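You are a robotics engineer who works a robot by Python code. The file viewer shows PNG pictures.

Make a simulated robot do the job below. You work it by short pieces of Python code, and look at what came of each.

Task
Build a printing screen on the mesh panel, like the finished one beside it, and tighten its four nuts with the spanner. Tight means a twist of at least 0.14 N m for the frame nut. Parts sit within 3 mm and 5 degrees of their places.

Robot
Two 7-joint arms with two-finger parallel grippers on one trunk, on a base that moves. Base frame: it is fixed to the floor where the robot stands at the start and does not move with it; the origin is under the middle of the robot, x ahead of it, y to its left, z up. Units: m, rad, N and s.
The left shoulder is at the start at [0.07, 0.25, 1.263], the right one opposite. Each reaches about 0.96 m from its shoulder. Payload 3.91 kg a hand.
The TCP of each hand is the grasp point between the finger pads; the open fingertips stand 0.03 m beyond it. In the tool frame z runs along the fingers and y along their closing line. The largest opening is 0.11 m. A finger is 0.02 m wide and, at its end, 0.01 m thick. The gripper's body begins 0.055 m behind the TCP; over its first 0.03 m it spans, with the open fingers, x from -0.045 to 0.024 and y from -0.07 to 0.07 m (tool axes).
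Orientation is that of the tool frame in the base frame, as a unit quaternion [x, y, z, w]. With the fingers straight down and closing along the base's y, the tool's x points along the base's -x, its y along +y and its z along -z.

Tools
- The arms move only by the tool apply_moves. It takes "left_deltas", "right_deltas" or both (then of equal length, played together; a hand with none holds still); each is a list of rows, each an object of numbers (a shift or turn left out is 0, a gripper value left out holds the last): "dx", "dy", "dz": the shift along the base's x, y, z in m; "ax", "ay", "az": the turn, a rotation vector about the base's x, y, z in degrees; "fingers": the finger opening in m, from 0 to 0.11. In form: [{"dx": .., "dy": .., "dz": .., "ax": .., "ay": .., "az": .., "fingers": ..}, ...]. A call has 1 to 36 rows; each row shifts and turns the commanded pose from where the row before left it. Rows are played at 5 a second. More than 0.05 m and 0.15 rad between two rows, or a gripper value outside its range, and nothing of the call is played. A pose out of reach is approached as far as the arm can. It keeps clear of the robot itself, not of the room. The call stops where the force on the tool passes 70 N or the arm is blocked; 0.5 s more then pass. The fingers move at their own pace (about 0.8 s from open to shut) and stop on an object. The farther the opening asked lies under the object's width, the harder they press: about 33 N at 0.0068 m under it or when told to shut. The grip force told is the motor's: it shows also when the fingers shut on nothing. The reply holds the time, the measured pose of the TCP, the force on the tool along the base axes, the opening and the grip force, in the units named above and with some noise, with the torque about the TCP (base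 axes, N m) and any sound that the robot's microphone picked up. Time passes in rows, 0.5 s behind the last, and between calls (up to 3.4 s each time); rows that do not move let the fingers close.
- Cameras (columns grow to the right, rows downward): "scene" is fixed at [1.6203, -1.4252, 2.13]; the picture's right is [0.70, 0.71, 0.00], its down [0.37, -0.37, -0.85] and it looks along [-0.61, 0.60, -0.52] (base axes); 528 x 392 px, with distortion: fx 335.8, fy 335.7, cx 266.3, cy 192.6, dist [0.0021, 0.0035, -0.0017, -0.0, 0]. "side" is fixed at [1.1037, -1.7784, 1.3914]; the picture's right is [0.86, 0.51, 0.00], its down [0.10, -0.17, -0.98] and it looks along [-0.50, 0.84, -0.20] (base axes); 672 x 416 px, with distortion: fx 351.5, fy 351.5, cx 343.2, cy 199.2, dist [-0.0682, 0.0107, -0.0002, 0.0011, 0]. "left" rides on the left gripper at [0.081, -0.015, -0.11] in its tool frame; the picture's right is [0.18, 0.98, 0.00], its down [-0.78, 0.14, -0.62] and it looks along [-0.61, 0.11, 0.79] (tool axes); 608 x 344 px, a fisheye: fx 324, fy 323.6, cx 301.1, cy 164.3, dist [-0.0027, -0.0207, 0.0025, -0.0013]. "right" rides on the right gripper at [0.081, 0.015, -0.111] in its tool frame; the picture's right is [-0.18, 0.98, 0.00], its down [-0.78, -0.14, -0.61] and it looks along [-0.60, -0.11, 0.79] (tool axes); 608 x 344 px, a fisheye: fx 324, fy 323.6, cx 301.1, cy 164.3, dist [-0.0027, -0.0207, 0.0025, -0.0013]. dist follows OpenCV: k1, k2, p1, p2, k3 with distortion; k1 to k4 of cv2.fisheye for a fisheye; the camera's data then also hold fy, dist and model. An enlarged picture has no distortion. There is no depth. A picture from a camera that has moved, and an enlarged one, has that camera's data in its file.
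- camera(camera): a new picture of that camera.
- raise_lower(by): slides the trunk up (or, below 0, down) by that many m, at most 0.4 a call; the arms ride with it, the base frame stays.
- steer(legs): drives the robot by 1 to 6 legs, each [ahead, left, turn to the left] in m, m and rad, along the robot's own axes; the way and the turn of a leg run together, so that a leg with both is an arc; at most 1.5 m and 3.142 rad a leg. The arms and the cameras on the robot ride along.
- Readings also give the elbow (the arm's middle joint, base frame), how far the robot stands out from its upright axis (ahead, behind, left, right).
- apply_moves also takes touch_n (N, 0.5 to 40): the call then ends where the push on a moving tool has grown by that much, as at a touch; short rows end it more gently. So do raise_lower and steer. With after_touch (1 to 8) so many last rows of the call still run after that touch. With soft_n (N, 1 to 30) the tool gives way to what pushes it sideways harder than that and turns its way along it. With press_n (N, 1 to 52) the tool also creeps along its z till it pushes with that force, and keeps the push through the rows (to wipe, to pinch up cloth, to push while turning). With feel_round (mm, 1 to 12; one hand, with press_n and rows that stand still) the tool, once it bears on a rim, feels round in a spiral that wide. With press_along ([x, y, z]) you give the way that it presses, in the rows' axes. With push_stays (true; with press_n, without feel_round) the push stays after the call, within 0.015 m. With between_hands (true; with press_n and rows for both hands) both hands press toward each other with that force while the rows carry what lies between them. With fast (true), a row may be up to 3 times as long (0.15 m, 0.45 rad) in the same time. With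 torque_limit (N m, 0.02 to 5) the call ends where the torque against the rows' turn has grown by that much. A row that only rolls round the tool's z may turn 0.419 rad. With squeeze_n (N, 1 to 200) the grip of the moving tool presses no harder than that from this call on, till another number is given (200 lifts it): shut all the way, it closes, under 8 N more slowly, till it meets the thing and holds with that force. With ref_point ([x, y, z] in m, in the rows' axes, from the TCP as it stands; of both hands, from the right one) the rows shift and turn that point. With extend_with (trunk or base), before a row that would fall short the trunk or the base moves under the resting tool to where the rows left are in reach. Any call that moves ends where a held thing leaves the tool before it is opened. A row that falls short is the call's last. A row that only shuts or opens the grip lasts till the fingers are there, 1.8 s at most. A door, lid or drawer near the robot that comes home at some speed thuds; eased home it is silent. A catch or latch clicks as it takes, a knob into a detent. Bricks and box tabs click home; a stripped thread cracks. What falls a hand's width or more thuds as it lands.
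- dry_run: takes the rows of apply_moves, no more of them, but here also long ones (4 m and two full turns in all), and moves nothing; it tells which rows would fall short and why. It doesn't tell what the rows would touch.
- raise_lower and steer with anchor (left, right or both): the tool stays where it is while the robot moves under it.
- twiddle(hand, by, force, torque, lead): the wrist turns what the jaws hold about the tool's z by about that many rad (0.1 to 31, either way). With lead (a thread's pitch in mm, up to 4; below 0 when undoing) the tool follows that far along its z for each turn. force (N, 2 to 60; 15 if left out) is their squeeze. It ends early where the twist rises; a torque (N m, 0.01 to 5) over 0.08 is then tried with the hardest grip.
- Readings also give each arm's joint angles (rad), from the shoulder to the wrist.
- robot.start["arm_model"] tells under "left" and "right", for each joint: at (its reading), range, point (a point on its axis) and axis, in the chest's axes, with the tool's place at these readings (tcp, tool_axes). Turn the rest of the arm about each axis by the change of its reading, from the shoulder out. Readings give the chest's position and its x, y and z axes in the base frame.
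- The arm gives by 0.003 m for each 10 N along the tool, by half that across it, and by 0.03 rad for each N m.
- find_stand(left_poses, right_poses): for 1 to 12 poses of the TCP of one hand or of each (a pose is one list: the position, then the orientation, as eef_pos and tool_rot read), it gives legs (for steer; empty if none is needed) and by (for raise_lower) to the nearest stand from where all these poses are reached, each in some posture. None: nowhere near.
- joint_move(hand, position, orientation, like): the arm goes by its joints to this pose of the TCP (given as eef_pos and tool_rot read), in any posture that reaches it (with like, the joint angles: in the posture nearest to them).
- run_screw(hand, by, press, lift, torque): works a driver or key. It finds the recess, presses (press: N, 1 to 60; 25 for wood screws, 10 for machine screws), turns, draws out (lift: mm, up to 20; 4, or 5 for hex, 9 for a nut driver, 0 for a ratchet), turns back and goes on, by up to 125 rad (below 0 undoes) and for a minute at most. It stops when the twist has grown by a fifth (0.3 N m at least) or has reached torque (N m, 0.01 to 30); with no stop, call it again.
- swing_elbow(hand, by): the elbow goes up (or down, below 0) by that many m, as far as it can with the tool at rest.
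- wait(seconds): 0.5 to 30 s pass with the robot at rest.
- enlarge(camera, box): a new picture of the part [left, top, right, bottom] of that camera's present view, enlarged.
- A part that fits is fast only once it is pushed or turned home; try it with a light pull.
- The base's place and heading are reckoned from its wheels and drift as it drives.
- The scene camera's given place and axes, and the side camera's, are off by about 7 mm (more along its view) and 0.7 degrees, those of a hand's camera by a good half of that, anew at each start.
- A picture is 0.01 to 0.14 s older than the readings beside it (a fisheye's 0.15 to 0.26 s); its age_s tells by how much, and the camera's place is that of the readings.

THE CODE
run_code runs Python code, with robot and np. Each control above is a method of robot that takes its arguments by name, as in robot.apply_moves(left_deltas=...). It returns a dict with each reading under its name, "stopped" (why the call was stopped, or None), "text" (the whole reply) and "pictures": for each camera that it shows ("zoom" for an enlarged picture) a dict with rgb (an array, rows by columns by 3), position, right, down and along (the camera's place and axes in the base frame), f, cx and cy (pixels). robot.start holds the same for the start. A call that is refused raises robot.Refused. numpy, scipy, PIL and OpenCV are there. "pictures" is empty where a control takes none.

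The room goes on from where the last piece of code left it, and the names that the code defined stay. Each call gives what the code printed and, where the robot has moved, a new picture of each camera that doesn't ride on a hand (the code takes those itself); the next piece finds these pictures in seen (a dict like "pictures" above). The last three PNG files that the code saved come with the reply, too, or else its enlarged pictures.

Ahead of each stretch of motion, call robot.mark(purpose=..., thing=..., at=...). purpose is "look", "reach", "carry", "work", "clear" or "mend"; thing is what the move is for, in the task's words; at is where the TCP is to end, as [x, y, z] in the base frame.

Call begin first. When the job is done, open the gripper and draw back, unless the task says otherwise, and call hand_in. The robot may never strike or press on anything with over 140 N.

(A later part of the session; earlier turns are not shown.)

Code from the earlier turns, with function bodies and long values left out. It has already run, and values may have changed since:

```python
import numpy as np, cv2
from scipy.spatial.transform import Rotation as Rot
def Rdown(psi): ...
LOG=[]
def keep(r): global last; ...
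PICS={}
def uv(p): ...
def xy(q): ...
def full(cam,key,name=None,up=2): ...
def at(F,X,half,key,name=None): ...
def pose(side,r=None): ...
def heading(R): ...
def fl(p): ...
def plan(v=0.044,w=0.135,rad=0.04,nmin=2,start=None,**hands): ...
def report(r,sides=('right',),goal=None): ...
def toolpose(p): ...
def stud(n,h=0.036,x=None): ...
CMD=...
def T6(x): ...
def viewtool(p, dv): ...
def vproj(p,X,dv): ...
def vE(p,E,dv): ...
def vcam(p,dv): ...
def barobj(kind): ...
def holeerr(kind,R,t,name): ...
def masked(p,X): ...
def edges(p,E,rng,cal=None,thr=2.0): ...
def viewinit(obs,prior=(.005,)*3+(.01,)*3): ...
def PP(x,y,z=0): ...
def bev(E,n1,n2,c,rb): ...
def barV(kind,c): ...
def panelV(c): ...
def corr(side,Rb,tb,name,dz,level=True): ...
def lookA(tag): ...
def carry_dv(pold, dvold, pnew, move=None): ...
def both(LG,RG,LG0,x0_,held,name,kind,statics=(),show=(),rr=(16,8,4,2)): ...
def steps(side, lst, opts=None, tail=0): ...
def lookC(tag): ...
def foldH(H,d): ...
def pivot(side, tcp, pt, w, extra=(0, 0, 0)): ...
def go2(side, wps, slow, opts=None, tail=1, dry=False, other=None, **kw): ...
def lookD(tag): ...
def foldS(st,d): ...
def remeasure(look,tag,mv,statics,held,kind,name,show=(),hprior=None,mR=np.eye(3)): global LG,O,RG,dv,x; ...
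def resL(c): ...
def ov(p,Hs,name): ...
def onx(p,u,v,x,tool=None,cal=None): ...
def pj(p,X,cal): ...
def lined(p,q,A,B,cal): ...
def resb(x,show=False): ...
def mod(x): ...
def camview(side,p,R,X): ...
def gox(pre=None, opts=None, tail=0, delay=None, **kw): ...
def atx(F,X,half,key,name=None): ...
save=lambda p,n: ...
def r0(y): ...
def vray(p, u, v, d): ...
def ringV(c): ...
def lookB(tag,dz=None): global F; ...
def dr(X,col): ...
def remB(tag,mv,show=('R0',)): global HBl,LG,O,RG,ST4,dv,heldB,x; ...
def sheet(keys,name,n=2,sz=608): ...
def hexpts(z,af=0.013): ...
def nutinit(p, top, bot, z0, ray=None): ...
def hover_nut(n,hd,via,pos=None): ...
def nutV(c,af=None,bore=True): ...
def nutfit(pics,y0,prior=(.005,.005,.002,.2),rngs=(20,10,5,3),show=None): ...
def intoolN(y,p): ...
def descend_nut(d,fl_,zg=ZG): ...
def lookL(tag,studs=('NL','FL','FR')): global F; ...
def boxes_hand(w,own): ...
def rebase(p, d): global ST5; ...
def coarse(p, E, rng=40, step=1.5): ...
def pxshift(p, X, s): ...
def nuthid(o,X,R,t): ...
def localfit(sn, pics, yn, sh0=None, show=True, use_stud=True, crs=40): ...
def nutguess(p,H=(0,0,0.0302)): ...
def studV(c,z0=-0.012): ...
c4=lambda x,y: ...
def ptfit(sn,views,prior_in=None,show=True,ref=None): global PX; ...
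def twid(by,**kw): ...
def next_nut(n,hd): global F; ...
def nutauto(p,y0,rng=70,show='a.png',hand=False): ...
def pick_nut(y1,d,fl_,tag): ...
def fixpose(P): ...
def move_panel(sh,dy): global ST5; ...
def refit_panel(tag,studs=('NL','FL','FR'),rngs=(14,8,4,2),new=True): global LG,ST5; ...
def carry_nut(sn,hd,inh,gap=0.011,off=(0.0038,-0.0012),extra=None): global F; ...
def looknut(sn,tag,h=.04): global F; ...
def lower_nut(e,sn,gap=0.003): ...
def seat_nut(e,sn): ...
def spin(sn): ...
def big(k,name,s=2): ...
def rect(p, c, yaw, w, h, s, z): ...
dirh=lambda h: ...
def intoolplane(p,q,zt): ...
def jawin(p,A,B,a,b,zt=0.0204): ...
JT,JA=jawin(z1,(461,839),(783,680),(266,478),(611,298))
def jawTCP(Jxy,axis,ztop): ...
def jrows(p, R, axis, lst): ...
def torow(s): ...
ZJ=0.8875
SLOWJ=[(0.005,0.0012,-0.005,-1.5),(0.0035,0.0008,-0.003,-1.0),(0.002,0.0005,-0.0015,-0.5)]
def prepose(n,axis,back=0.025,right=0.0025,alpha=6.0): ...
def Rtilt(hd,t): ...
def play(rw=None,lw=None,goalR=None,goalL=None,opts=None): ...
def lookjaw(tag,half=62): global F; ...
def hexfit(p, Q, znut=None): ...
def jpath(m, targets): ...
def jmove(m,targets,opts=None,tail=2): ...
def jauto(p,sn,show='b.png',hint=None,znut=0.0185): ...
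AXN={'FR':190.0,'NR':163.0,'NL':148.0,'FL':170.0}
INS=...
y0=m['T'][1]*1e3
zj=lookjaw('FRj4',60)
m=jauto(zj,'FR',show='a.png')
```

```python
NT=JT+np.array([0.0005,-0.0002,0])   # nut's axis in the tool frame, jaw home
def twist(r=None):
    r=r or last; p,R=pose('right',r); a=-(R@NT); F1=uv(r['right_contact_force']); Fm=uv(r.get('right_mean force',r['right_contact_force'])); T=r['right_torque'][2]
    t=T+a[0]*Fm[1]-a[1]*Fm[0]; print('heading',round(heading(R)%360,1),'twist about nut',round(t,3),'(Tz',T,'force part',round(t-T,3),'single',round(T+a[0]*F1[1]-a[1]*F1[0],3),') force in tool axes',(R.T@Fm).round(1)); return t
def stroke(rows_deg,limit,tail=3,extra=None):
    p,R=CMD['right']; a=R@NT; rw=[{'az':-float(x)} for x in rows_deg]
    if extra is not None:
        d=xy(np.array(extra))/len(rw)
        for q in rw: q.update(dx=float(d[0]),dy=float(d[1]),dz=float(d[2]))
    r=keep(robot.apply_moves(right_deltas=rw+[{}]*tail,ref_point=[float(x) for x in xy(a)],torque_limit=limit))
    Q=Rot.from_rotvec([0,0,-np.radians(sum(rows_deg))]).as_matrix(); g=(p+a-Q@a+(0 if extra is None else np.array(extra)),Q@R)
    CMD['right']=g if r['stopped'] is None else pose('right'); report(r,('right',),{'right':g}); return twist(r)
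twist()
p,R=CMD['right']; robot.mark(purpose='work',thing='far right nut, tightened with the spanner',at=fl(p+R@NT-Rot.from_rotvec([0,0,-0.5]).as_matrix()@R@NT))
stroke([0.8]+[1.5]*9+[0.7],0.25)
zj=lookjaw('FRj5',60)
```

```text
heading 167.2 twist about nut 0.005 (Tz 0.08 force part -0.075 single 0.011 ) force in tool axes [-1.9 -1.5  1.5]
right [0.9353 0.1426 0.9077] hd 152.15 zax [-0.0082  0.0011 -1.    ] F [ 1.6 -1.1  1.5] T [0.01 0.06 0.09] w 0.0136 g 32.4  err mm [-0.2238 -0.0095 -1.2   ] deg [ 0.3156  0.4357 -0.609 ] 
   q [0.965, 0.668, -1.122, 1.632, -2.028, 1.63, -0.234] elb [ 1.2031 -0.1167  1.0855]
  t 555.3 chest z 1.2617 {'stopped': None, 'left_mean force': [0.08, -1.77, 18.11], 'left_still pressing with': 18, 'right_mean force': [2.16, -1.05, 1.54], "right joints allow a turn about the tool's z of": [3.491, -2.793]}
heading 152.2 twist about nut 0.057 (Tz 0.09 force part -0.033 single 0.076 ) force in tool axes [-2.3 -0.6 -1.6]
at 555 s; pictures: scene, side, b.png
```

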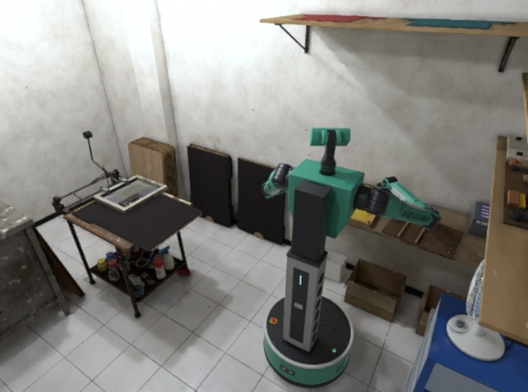

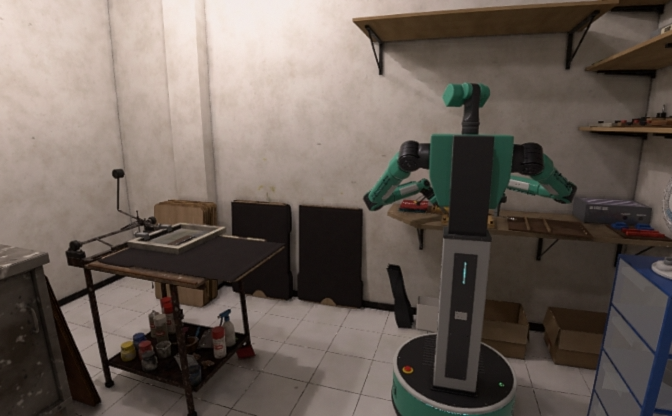

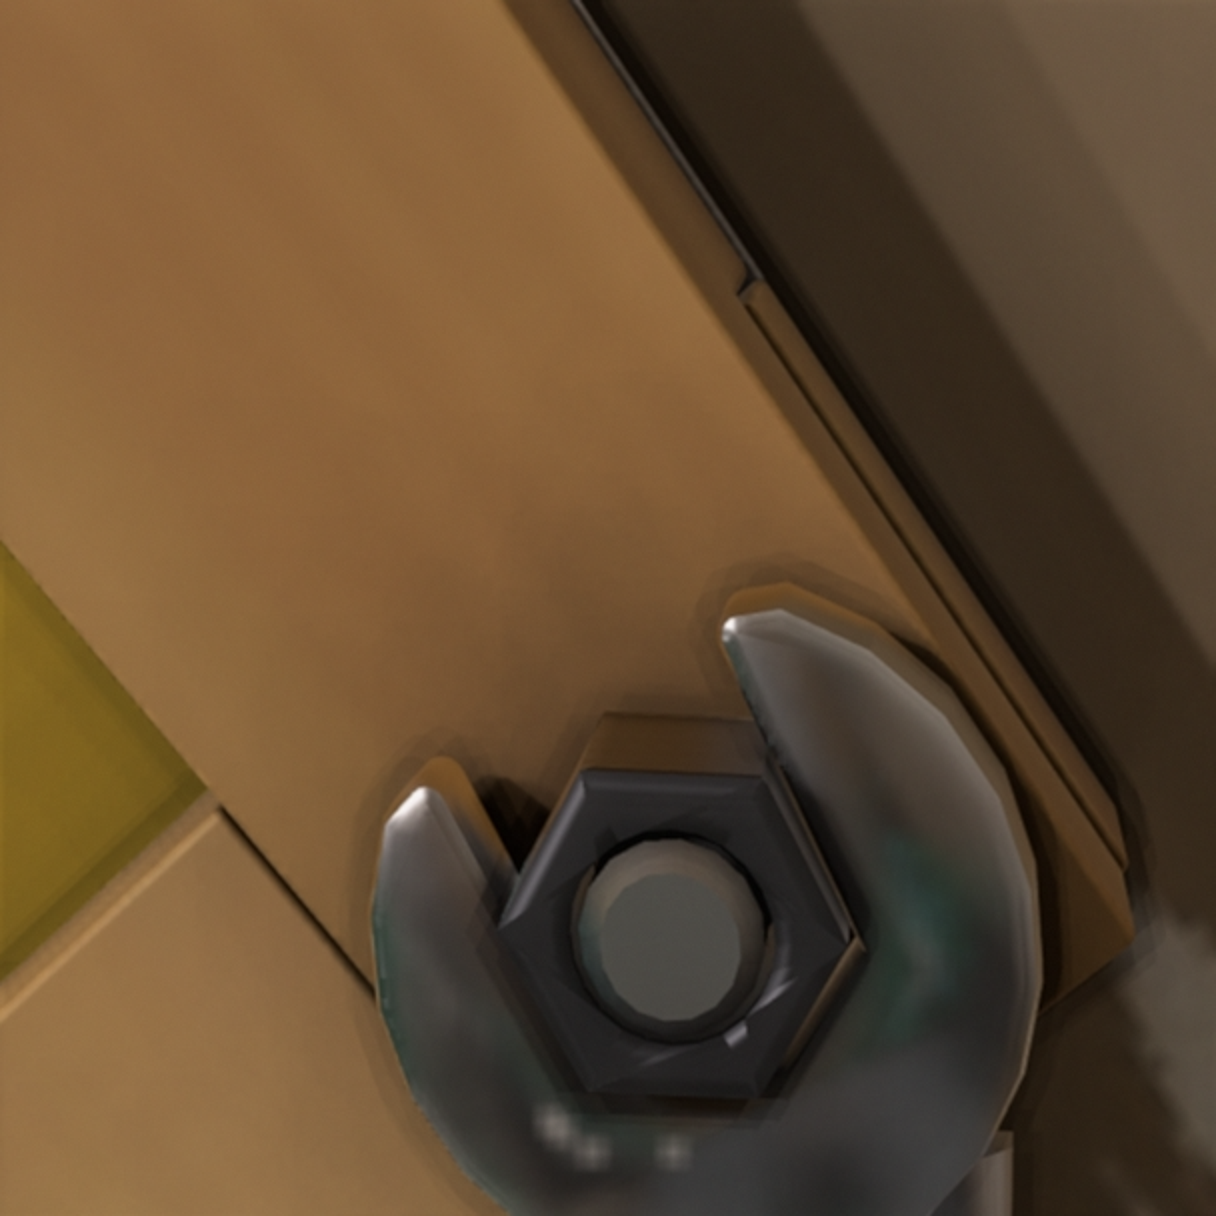

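```python
TW={'FR':[(167.2,0.005),(152.2,0.057)]}
t=stroke([1.5]+[3.0]*9+[1.5],0.25,extra=(0,0,0.001)); TW['FR'].append((heading(pose('right')[1])%360,t))
zj=lookjaw('FRj6',60)
```

```text
right [0.9186 0.1243 0.9088] hd 122.26 zax [-0.0076  0.0032 -1.    ] F [-0.2 -1.4 -3. ] T [-0.08  0.02  0.1 ] w 0.0136 g 32.7  err mm [-1.1741  0.5911 -1.1   ] deg [ 0.3846  0.2814 -0.5044] 
   q [0.906, 0.649, -1.063, 1.696, -2.073, 1.681, 0.332] elb [ 1.1947 -0.1215  1.0657]
  t 558.6 chest z 1.2617 {'stopped': None, 'left_mean force': [0.34, -1.68, 18.14], 'left_still pressing with': 18, 'right_mean force': [0.18, -1.84, -2.05], "right joints allow a turn about the tool's z of": [2.967, -3.316]}
heading 122.3 twist about nut 0.037 (Tz 0.1 force part -0.063 single 0.054 ) force in tool axes [-1.4 -1.2  2. ]
at 559 s; pictures: scene, side, b.png
```

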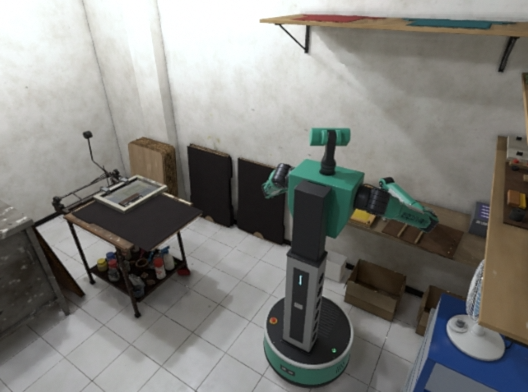

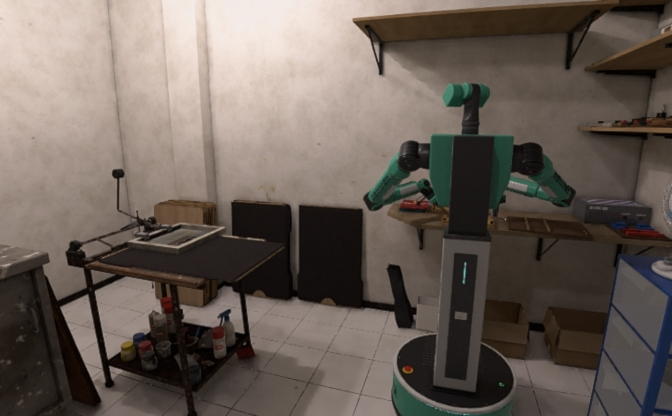

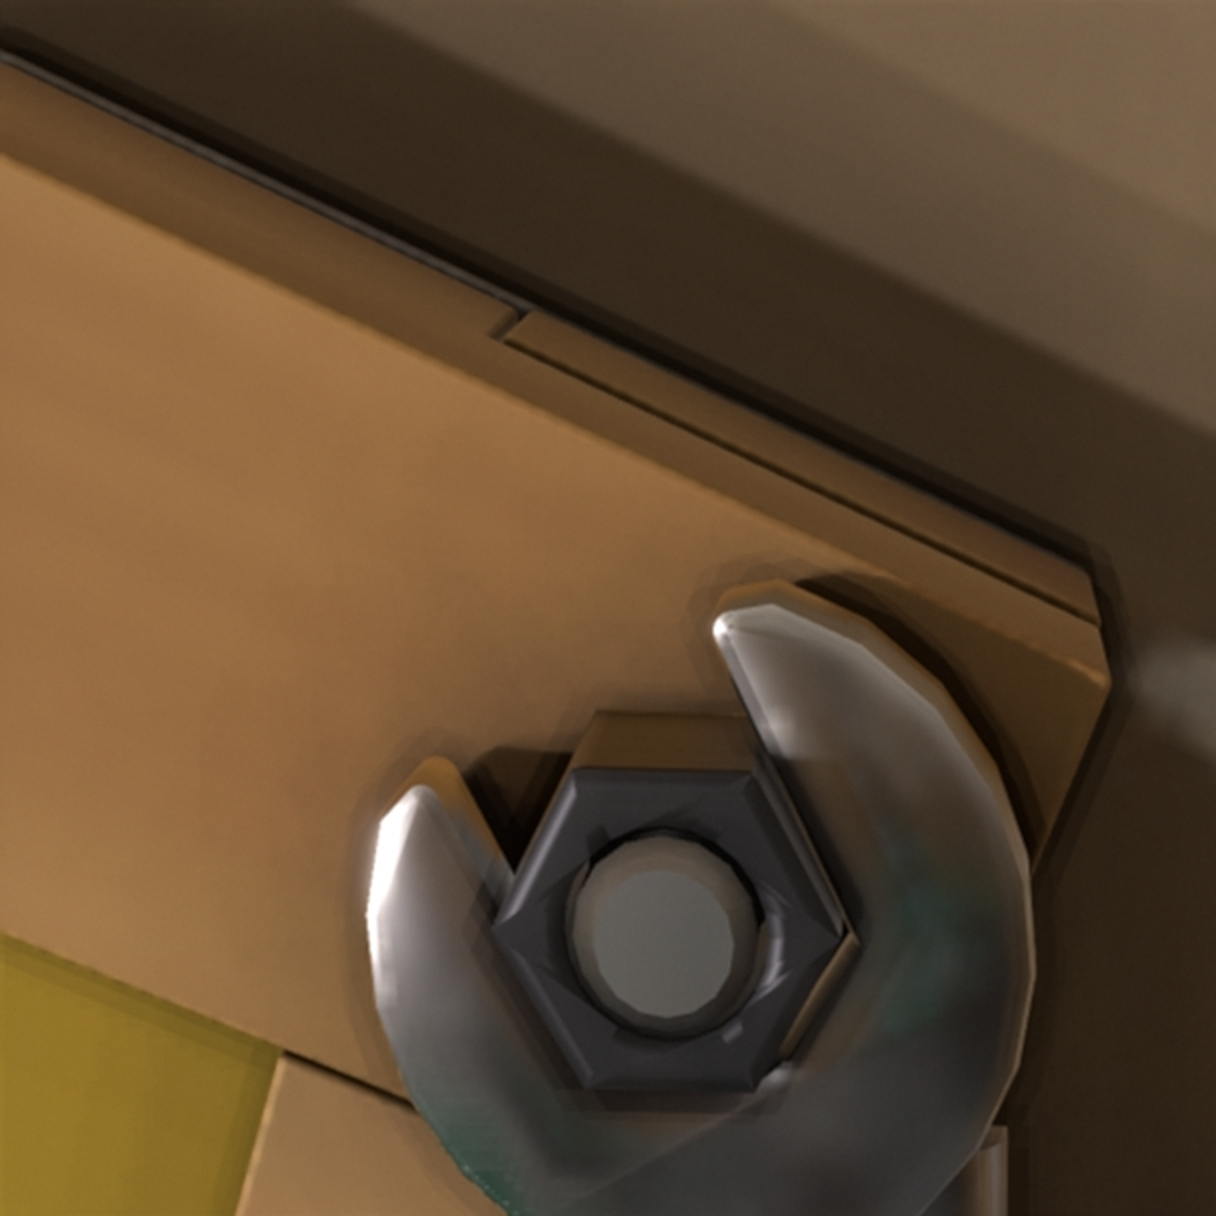

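```python
F=full('left','FRj6_l','a.png'); p,R=pose('right'); z=at(F,p+R@[-0.04,0,0.02],50,'FRj6_lz','b.png'); z2=at(F,p+R@[-0.1,0,0.02],50,'FRj6_lz2','c.png')
for L_ in LOG[-30:]:
    if 'fingers rolled' in L_: print(L_['text'][:400])
```

```text
time: 301.9
left_eef_pos: [0.4406, 0.1239, 1.0479]
left_tool_rot: [-0.247, 0.938, 0.062, 0.234]
left_contact_force: [0.2, -0.1, 0.2]
left_mean force: [-0.02, 0.07, -0.11]
left_torque: [-0.01, -0.01, -0.01]
left_width: 0.0427
left_grip_force: 0.1
left_joint angles: [0.658, 1.121, -0.634, 2.196, 1.541, -1.393, -0.468]
left_elbow: [0.1881, -0.2343, 1.1261]
right_eef_pos: [0.6179, 0.1489, 0.9114]
righ
time: 322.1
left_eef_pos: [0.4405, 0.1239, 1.0479]
left_tool_rot: [-0.247, 0.938, 0.062, 0.234]
left_contact_force: [0.7, -0.7, 0.3]
left_mean force: [-0.02, -0.12, -0.06]
left_torque: [0.01, 0.04, 0.01]
left_width: 0.0427
left_grip_force: 0.0
left_joint angles: [0.656, 1.121, -0.634, 2.196, 1.541, -1.393, -0.468]
left_elbow: [0.1881, -0.2343, 1.1261]
right_eef_pos: [0.6178, 0.149, 0.9119]
right_t
time: 404.8
left_eef_pos: [0.4411, 0.1261, 1.0473]
left_tool_rot: [-0.247, 0.938, 0.062, 0.234]
left_contact_force: [-0.2, 0.4, 0.0]
left_mean force: [-0.29, 0.19, 0.12]
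left_torque: [0.03, 0.0, -0.01]
left_width: 0.0427
left_grip_force: 0.1
left_joint angles: [0.656, 1.124, -0.635, 2.196, 1.541, -1.388, -0.471]
left_elbow: [0.1876, -0.2346, 1.1285]
right_eef_pos: [0.8066, 0.3998, 0.9103]
right_to
time: 424.4
left_eef_pos: [0.4412, 0.1261, 1.0474]
left_tool_rot: [-0.247, 0.938, 0.062, 0.234]
left_contact_force: [-0.4, -1.3, 0.4]
left_mean force: [-0.02, 0.0, 0.0]
left_torque: [-0.03, -0.01, -0.02]
left_width: 0.0427
left_grip_force: 0.0
left_joint angles: [0.654, 1.124, -0.635, 2.196, 1.541, -1.388, -0.471]
left_elbow: [0.1876, -0.2346, 1.1285]
right_eef_pos: [0.8076, 0.4006, 0.9105]
right_
time: 507.1
left_eef_pos: [0.4416, 0.1254, 1.0484]
left_tool_rot: [-0.248, 0.938, 0.061, 0.234]
left_contact_force: [-0.2, -0.2, 0.2]
left_mean force: [0.14, 0.01, 0.15]
left_torque: [0.0, -0.02, -0.01]
left_width: 0.0
left_grip_force: 26.0
left_joint angles: [0.665, 1.119, -0.637, 2.196, 1.543, -1.398, -0.463]
left_elbow: [0.1862, -0.2329, 1.125]
right_eef_pos: [0.8629, 0.2169, 0.9093]
right_tool
time: 528.3
left_eef_pos: [0.4417, 0.1255, 1.0485]
left_tool_rot: [-0.248, 0.938, 0.061, 0.234]
left_contact_force: [0.1, 0.2, 0.7]
left_mean force: [0.12, 0.04, 0.06]
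left_torque: [-0.01, -0.02, 0.01]
left_width: 0.0
left_grip_force: 25.9
left_joint angles: [0.663, 1.119, -0.635, 2.196, 1.543, -1.398, -0.463]
left_elbow: [0.1862, -0.2329, 1.125]
right_eef_pos: [0.8636, 0.2176, 0.9106]
right_tool_
at 559 s; pictures: a.png, b.png, c.png
```

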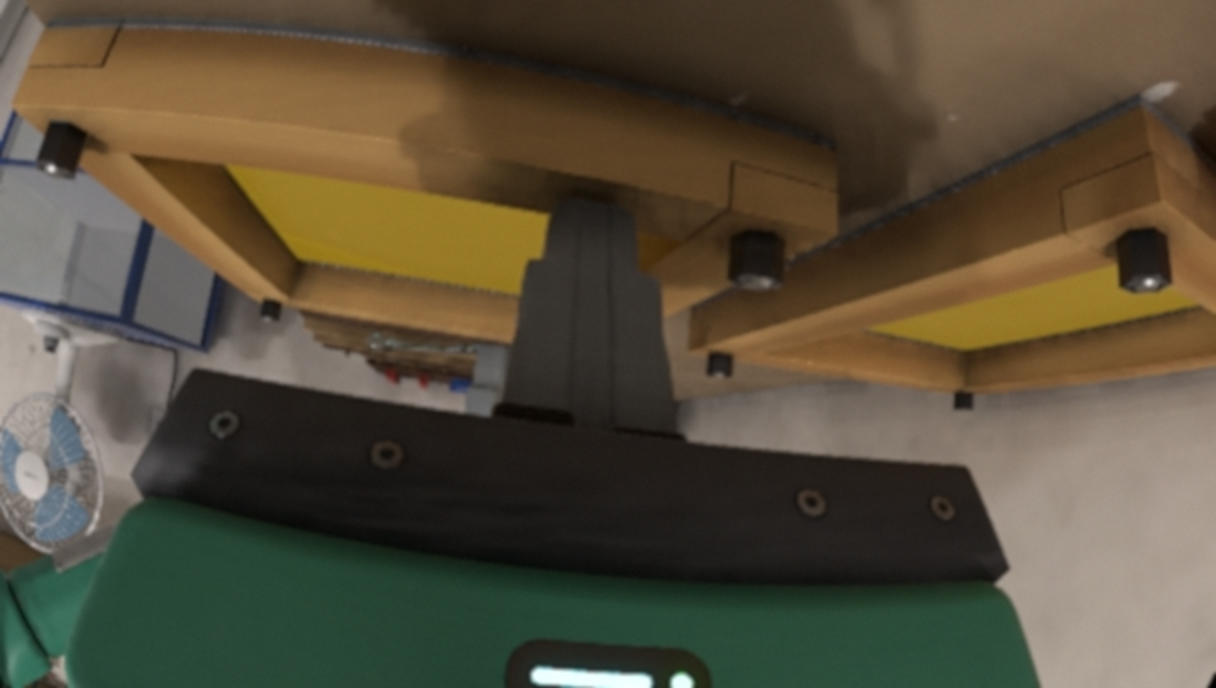

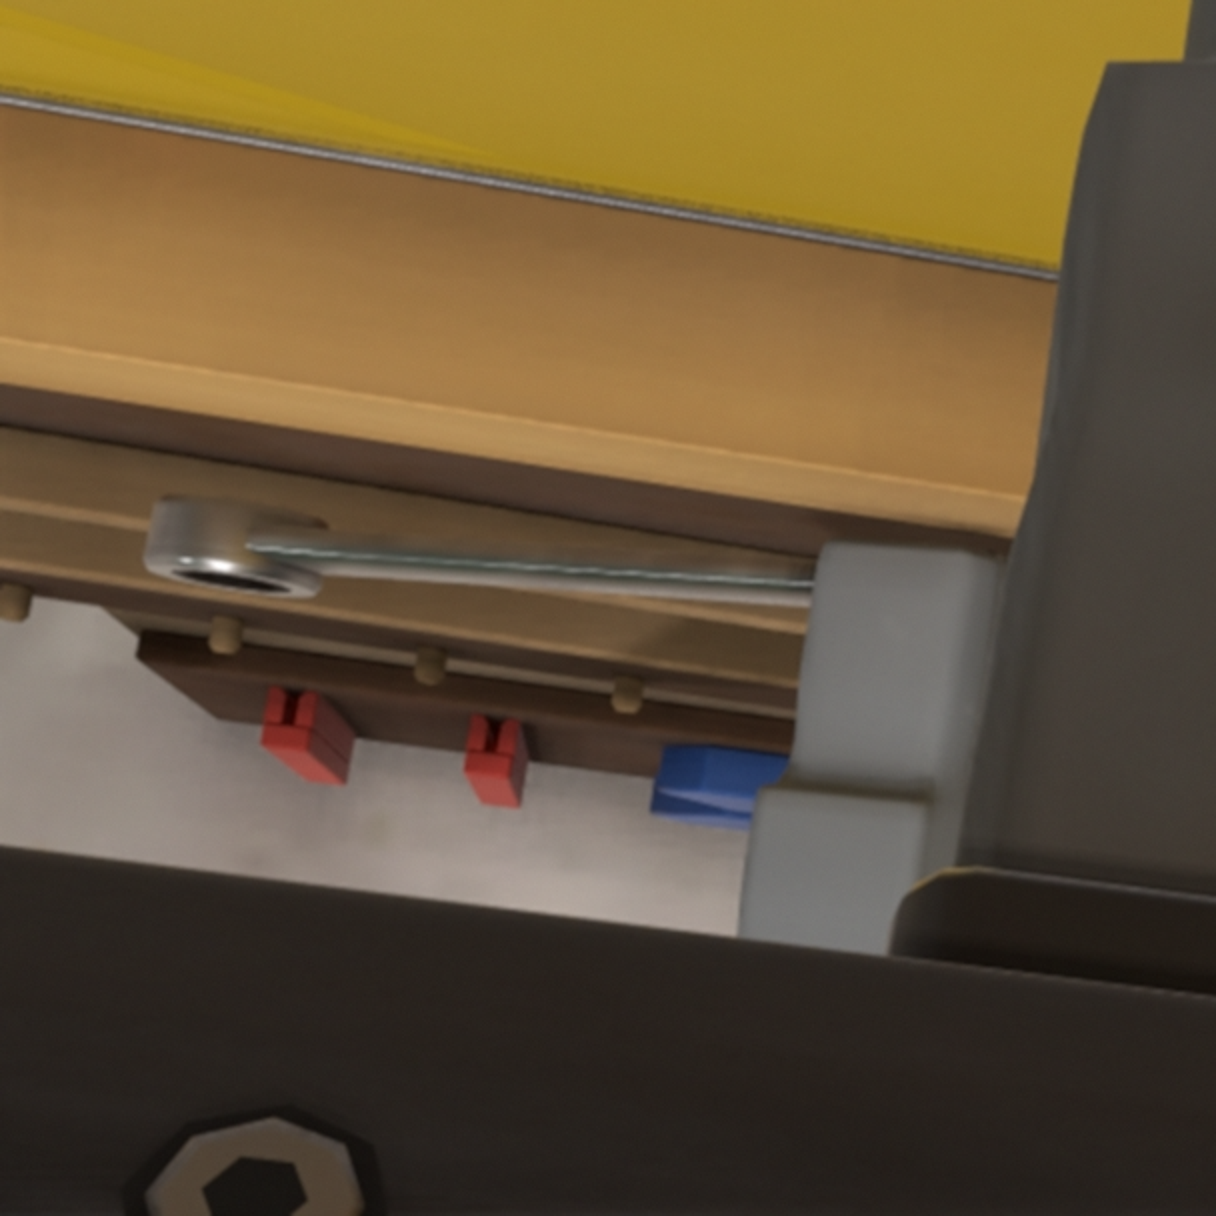

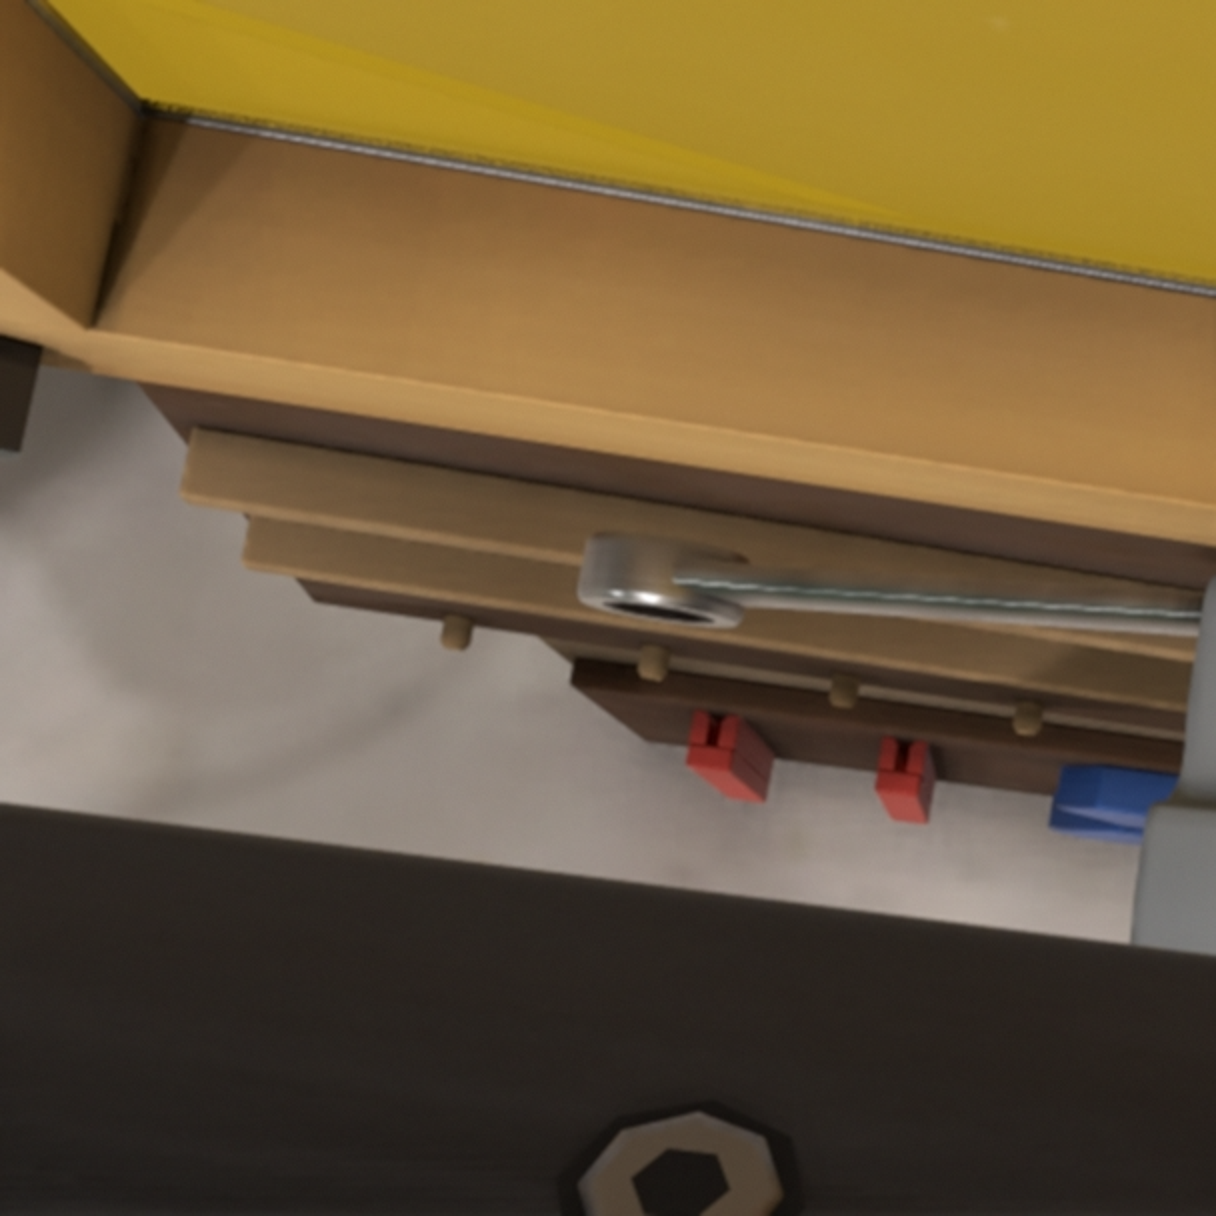

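```python
t=stroke([2]+[4.0]*11+[3],0.2,tail=0,extra=(0,0,0.001)); TW['FR'].append((heading(pose('right')[1])%360,t))
r=keep(robot.wait(seconds=0.5)); twist(r)
zj=lookjaw('FRj7',60)
```

```text
right [0.8896 0.1143 0.9105] hd 84.18 zax [-0.0044 -0.0006 -1.    ] F [-1.2 -0.2 -0.7] T [0.02 0.03 0.04] w 0.0136 g 32.8  err mm [ 8.5273 -1.916  -0.4   ] deg [ 0.0303  0.0031 10.418 ] 
   q [0.836, 0.564, -0.974, 1.716, -2.159, 1.768, 1.018] elb [ 1.1677 -0.1236  1.0394]
  t 561.8 chest z 1.262 {'stopped': 'stopped in row 12 (right hand): the torque grew by the amount asked; the commanded pose is now the measured one', 'left_still pressing with': 18, "right joints allow a turn about the tool's z of": [2.094, -4.189], 'stopped in row 12 (right hand)': 'the torque grew by the amount asked; the commanded pose is now the measured one'}
heading 84.2 twist about nut -0.016 (Tz 0.04 force part -0.056 single -0.016 ) force in tool axes [-0.3 -1.2  0.7]
heading 84.2 twist about nut 0.022 (Tz 0.05 force part -0.028 single 0.027 ) force in tool axes [-0.5 -0.6  0.1]
at 562 s; pictures: scene, side, b.png
```

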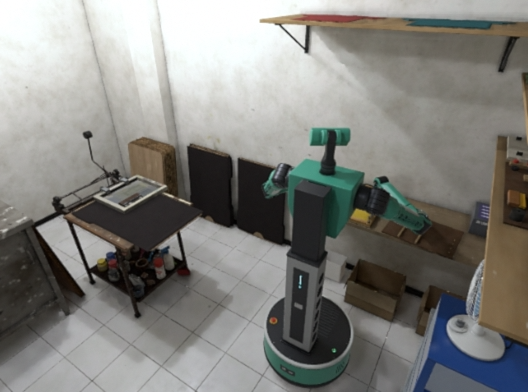

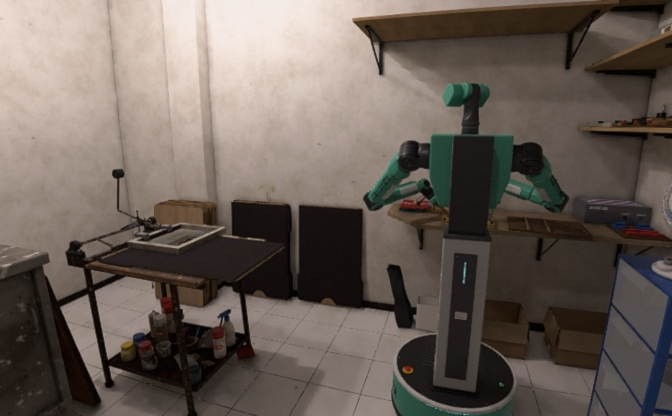

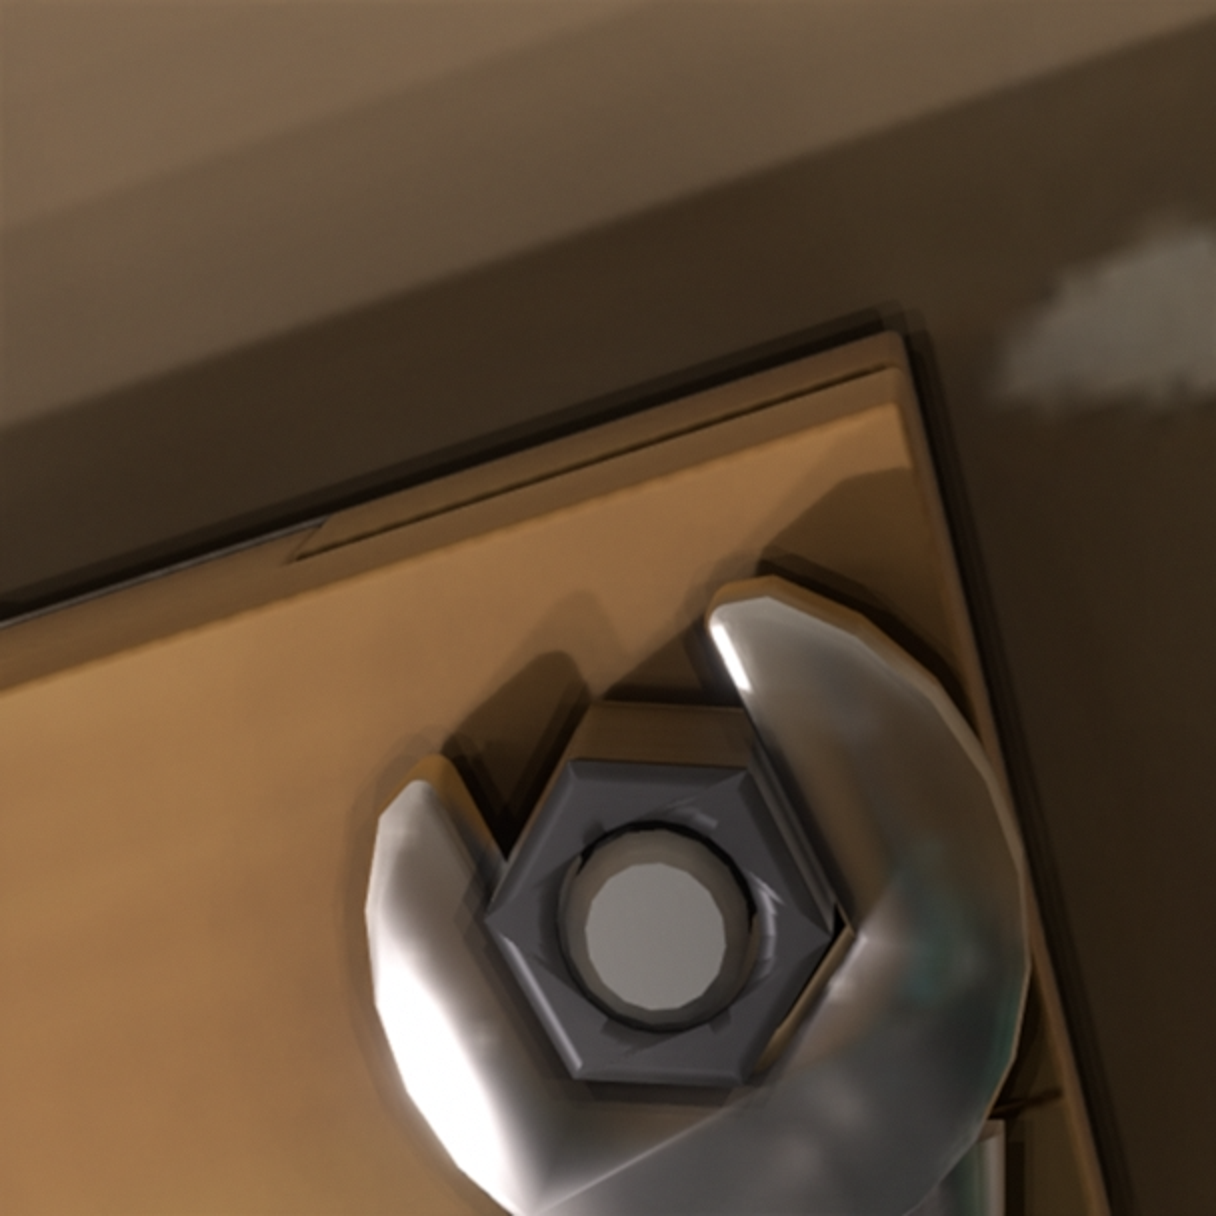

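```python
t=stroke([0.4]*5,0.35,tail=3); TW['FR'].append((heading(pose('right')[1])%360,t))
zj=lookjaw('FRj8',60)
```

```text
right [0.8875 0.1152 0.9109] hd 82.55 zax [-0.0028  0.0006 -1.    ] F [-1.1 -0.3 -0.4] T [-0.    0.02  0.1 ] w 0.0136 g 32.8  err mm [-0.4761  0.7946  0.4   ] deg [ 0.0591 -0.0963  0.3719] 
   q [0.834, 0.559, -0.97, 1.714, -2.162, 1.772, 1.045] elb [ 1.1639 -0.123   1.0378]
  t 563.9 chest z 1.262 {'stopped': None, 'left_mean force': [1.09, -1.77, 18.16], 'left_still pressing with': 18, 'right_mean force': [-1.37, -0.43, -0.99], "right joints allow a turn about the tool's z of": [2.094, -4.189]}
heading 82.6 twist about nut 0.032 (Tz 0.1 force part -0.068 single 0.048 ) force in tool axes [-0.2 -1.4  1. ]
at 564 s; pictures: scene, side, b.png
```

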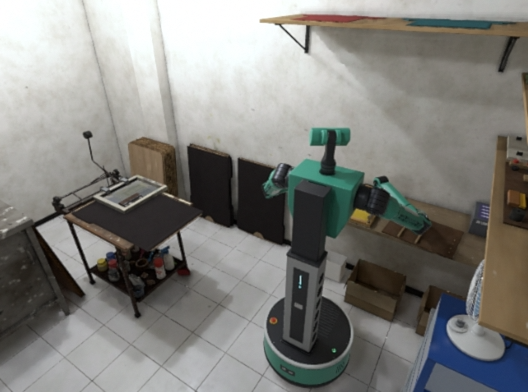

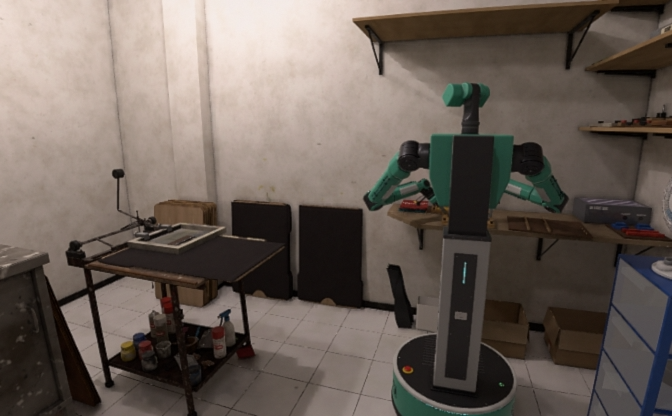

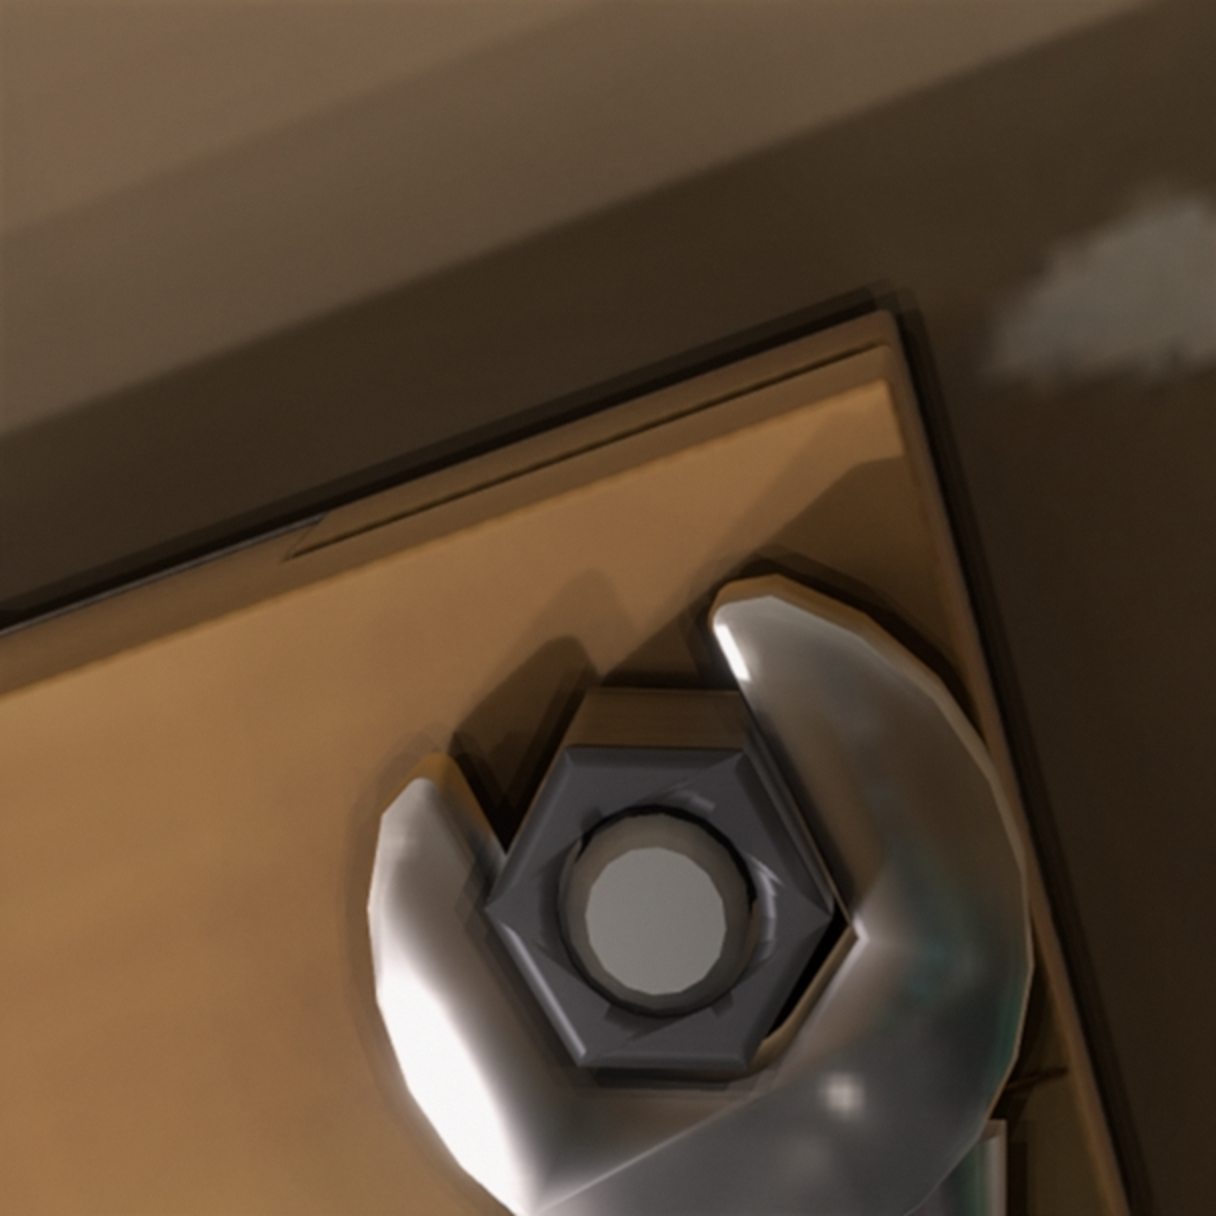

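```python
def nutang(p):
    # angle of the nut against the frame, from the automatic fit
    return jauto(p,'FR',show=None,hint=np.r_[(toolpose(p)[0]+toolpose(p)[1]@NT)[:2],toolpose(p)[0][2]-0.031,np.radians(heading(toolpose(p)[1])+JA+1.5+90)])
for k in ('FRj5','FRj6','FRj7','FRj8'): nutang(PICS[k])
t=stroke([0.5]*6,0.35,tail=3); TW['FR'].append((heading(pose('right')[1])%360,t))
zj=lookjaw('FRj9',60); nutang(zj)
```

```text
fit [0.891  0.1628 0.8773 4.5294] n [83] med 0.203
{'J': array([-0.7 , -0.66]), 'T': array([ 9.09, -0.97]), 'alpha': -1.86, 'axis': 99.29, 'dz': np.float64(-1.77)}
fit [0.8925 0.1634 0.8772 4.0294] n [89] med 0.312
{'J': array([-1.02, -0.73]), 'T': array([ 8.77, -1.29]), 'alpha': -3.28, 'axis': 100.71, 'dz': np.float64(-1.56)}
fit [0.8901 0.163  0.8781 3.3314] n [93] med 0.283
{'J': array([-1.37, -0.88]), 'T': array([ 8.43, -1.12]), 'alpha': -1.4, 'axis': 98.83, 'dz': np.float64(-1.14)}
fit [0.8901 0.1622 0.8779 3.3304] n [94] med 0.181
{'J': array([-1.91, -0.57]), 'T': array([ 7.88, -1.07]), 'alpha': -2.91, 'axis': 100.34, 'dz': np.float64(-0.24)}
right [0.8852 0.1154 0.9103] hd 79.23 zax [-0.0028  0.0007 -1.    ] F [-2.3  2.2 -1.4] T [ 0.03 -0.05  0.34] w 0.0136 g 33.2  err mm [-0.3255  0.7474 -0.2   ] deg [ 0.0492 -0.0981  0.0502] 
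   q [0.829, 0.552, -0.965, 1.714, -2.171, 1.777, 1.101] elb [ 1.1648 -0.1231  1.0363]
  t 567.0 chest z 1.2619 {'stopped': None, 'left_mean force': [1.2, -1.88, 18.45], 'left_still pressing with': 18, 'right_mean force': [-1.57, 2.28, -0.07], "right joints allow a turn about the tool's z of": [2.094, -4.189]}
heading 79.2 twist about nut 0.28 (Tz 0.34 force part -0.06 single 0.217 ) force in tool axes [ 2.4 -1.4  0.1]
fit [0.8901 0.1628 0.8779 3.2965] n [95] med 0.215
{'J': array([-1.64, -0.85]), 'T': array([ 8.14, -1.57]), 'alpha': -4.21, 'axis': 98.65, 'dz': np.float64(-0.53)}
at 567 s; pictures: scene, side, b.png
```

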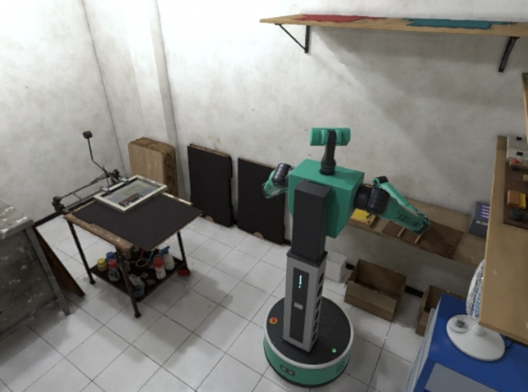

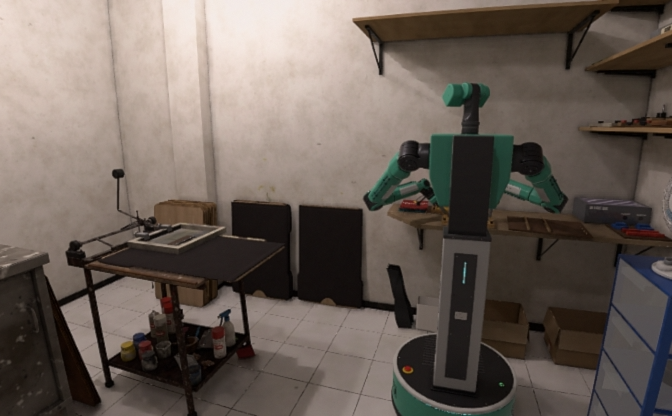

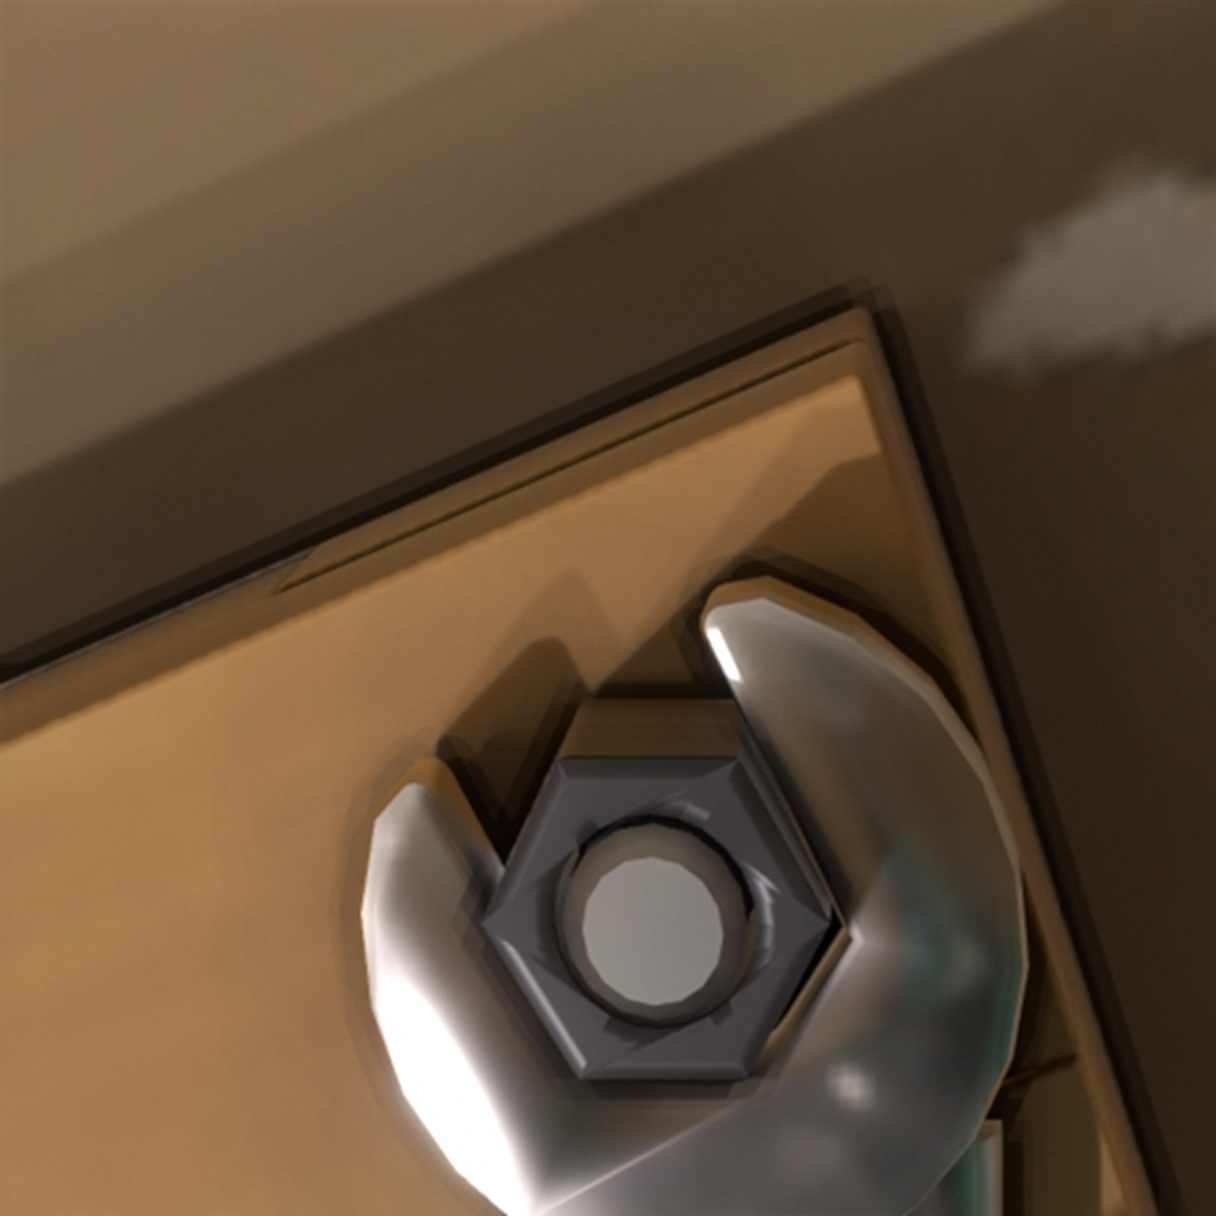

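```python
r=keep(robot.wait(seconds=0.5)); t=twist(r); TW['FR'].append((79.2,t)); print(r.get('sound'),[k for k in r if 'sound' in k.lower() or 'heard' in k.lower()])
def hop_rows(sn_to,axis,unload=3.3,via=None,rise=0.028,**kw):
    p,R=CMD['right']; ax0=heading(R)+JA+unload
    off,p1,R1=jrows(p,R,ax0,[(0,0,0,unload*0.5),(-0.0003,0,0.0003,unload*0.5),(-0.0015,0,0.002,0),(-0.002,0,0.004,0),(-0.002,0,0.007,0)])
    pp,Rp=prepose(stud(sn_to),axis,**kw); h0=heading(R1)%360; h1=heading(Rp)%360
    d=pp-p1; d[2]=0; L=np.linalg.norm(d); d/=L; zt=ZJ+JT[2]+rise
    wps=[(np.r_[(p1+d*0.025)[:2],zt],Rdown(h0+(h1-h0)*0.08))]+(via(h0,h1,zt) if via else [])+[(np.r_[(pp-dirh(axis)*0.012-d*0.02)[:2],zt-0.004],Rdown(h1-(h1-h0)*0.04)),(pp,Rp)]
    st=dict(CMD); st['right']=(p1,R1); rows,goal=plan(start=st,right=wps); sl,pe,Re=jrows(pp,Rp,axis,SLOWJ)
    return [torow(s) for s in off]+rows['right_deltas']+[torow(s) for s in sl]+[{},{}],pe,Re
ZJ=0.8892
rw,pe,Re=hop_rows('NR',163.0,alpha=4.0,right=0.002); print(len(rw),pe,heading(Re)); print(robot.dry_run(right_deltas=rw)['text'])
```

```text
heading 79.2 twist about nut 0.167 (Tz 0.27 force part -0.103 single 0.125 ) force in tool axes [ 1.9 -2.3  1.5]
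None []
23 [ 0.9564 -0.0525  0.9096] 151.74496944757036
every row is in reach
at 568 s; pictures: scene, side
```

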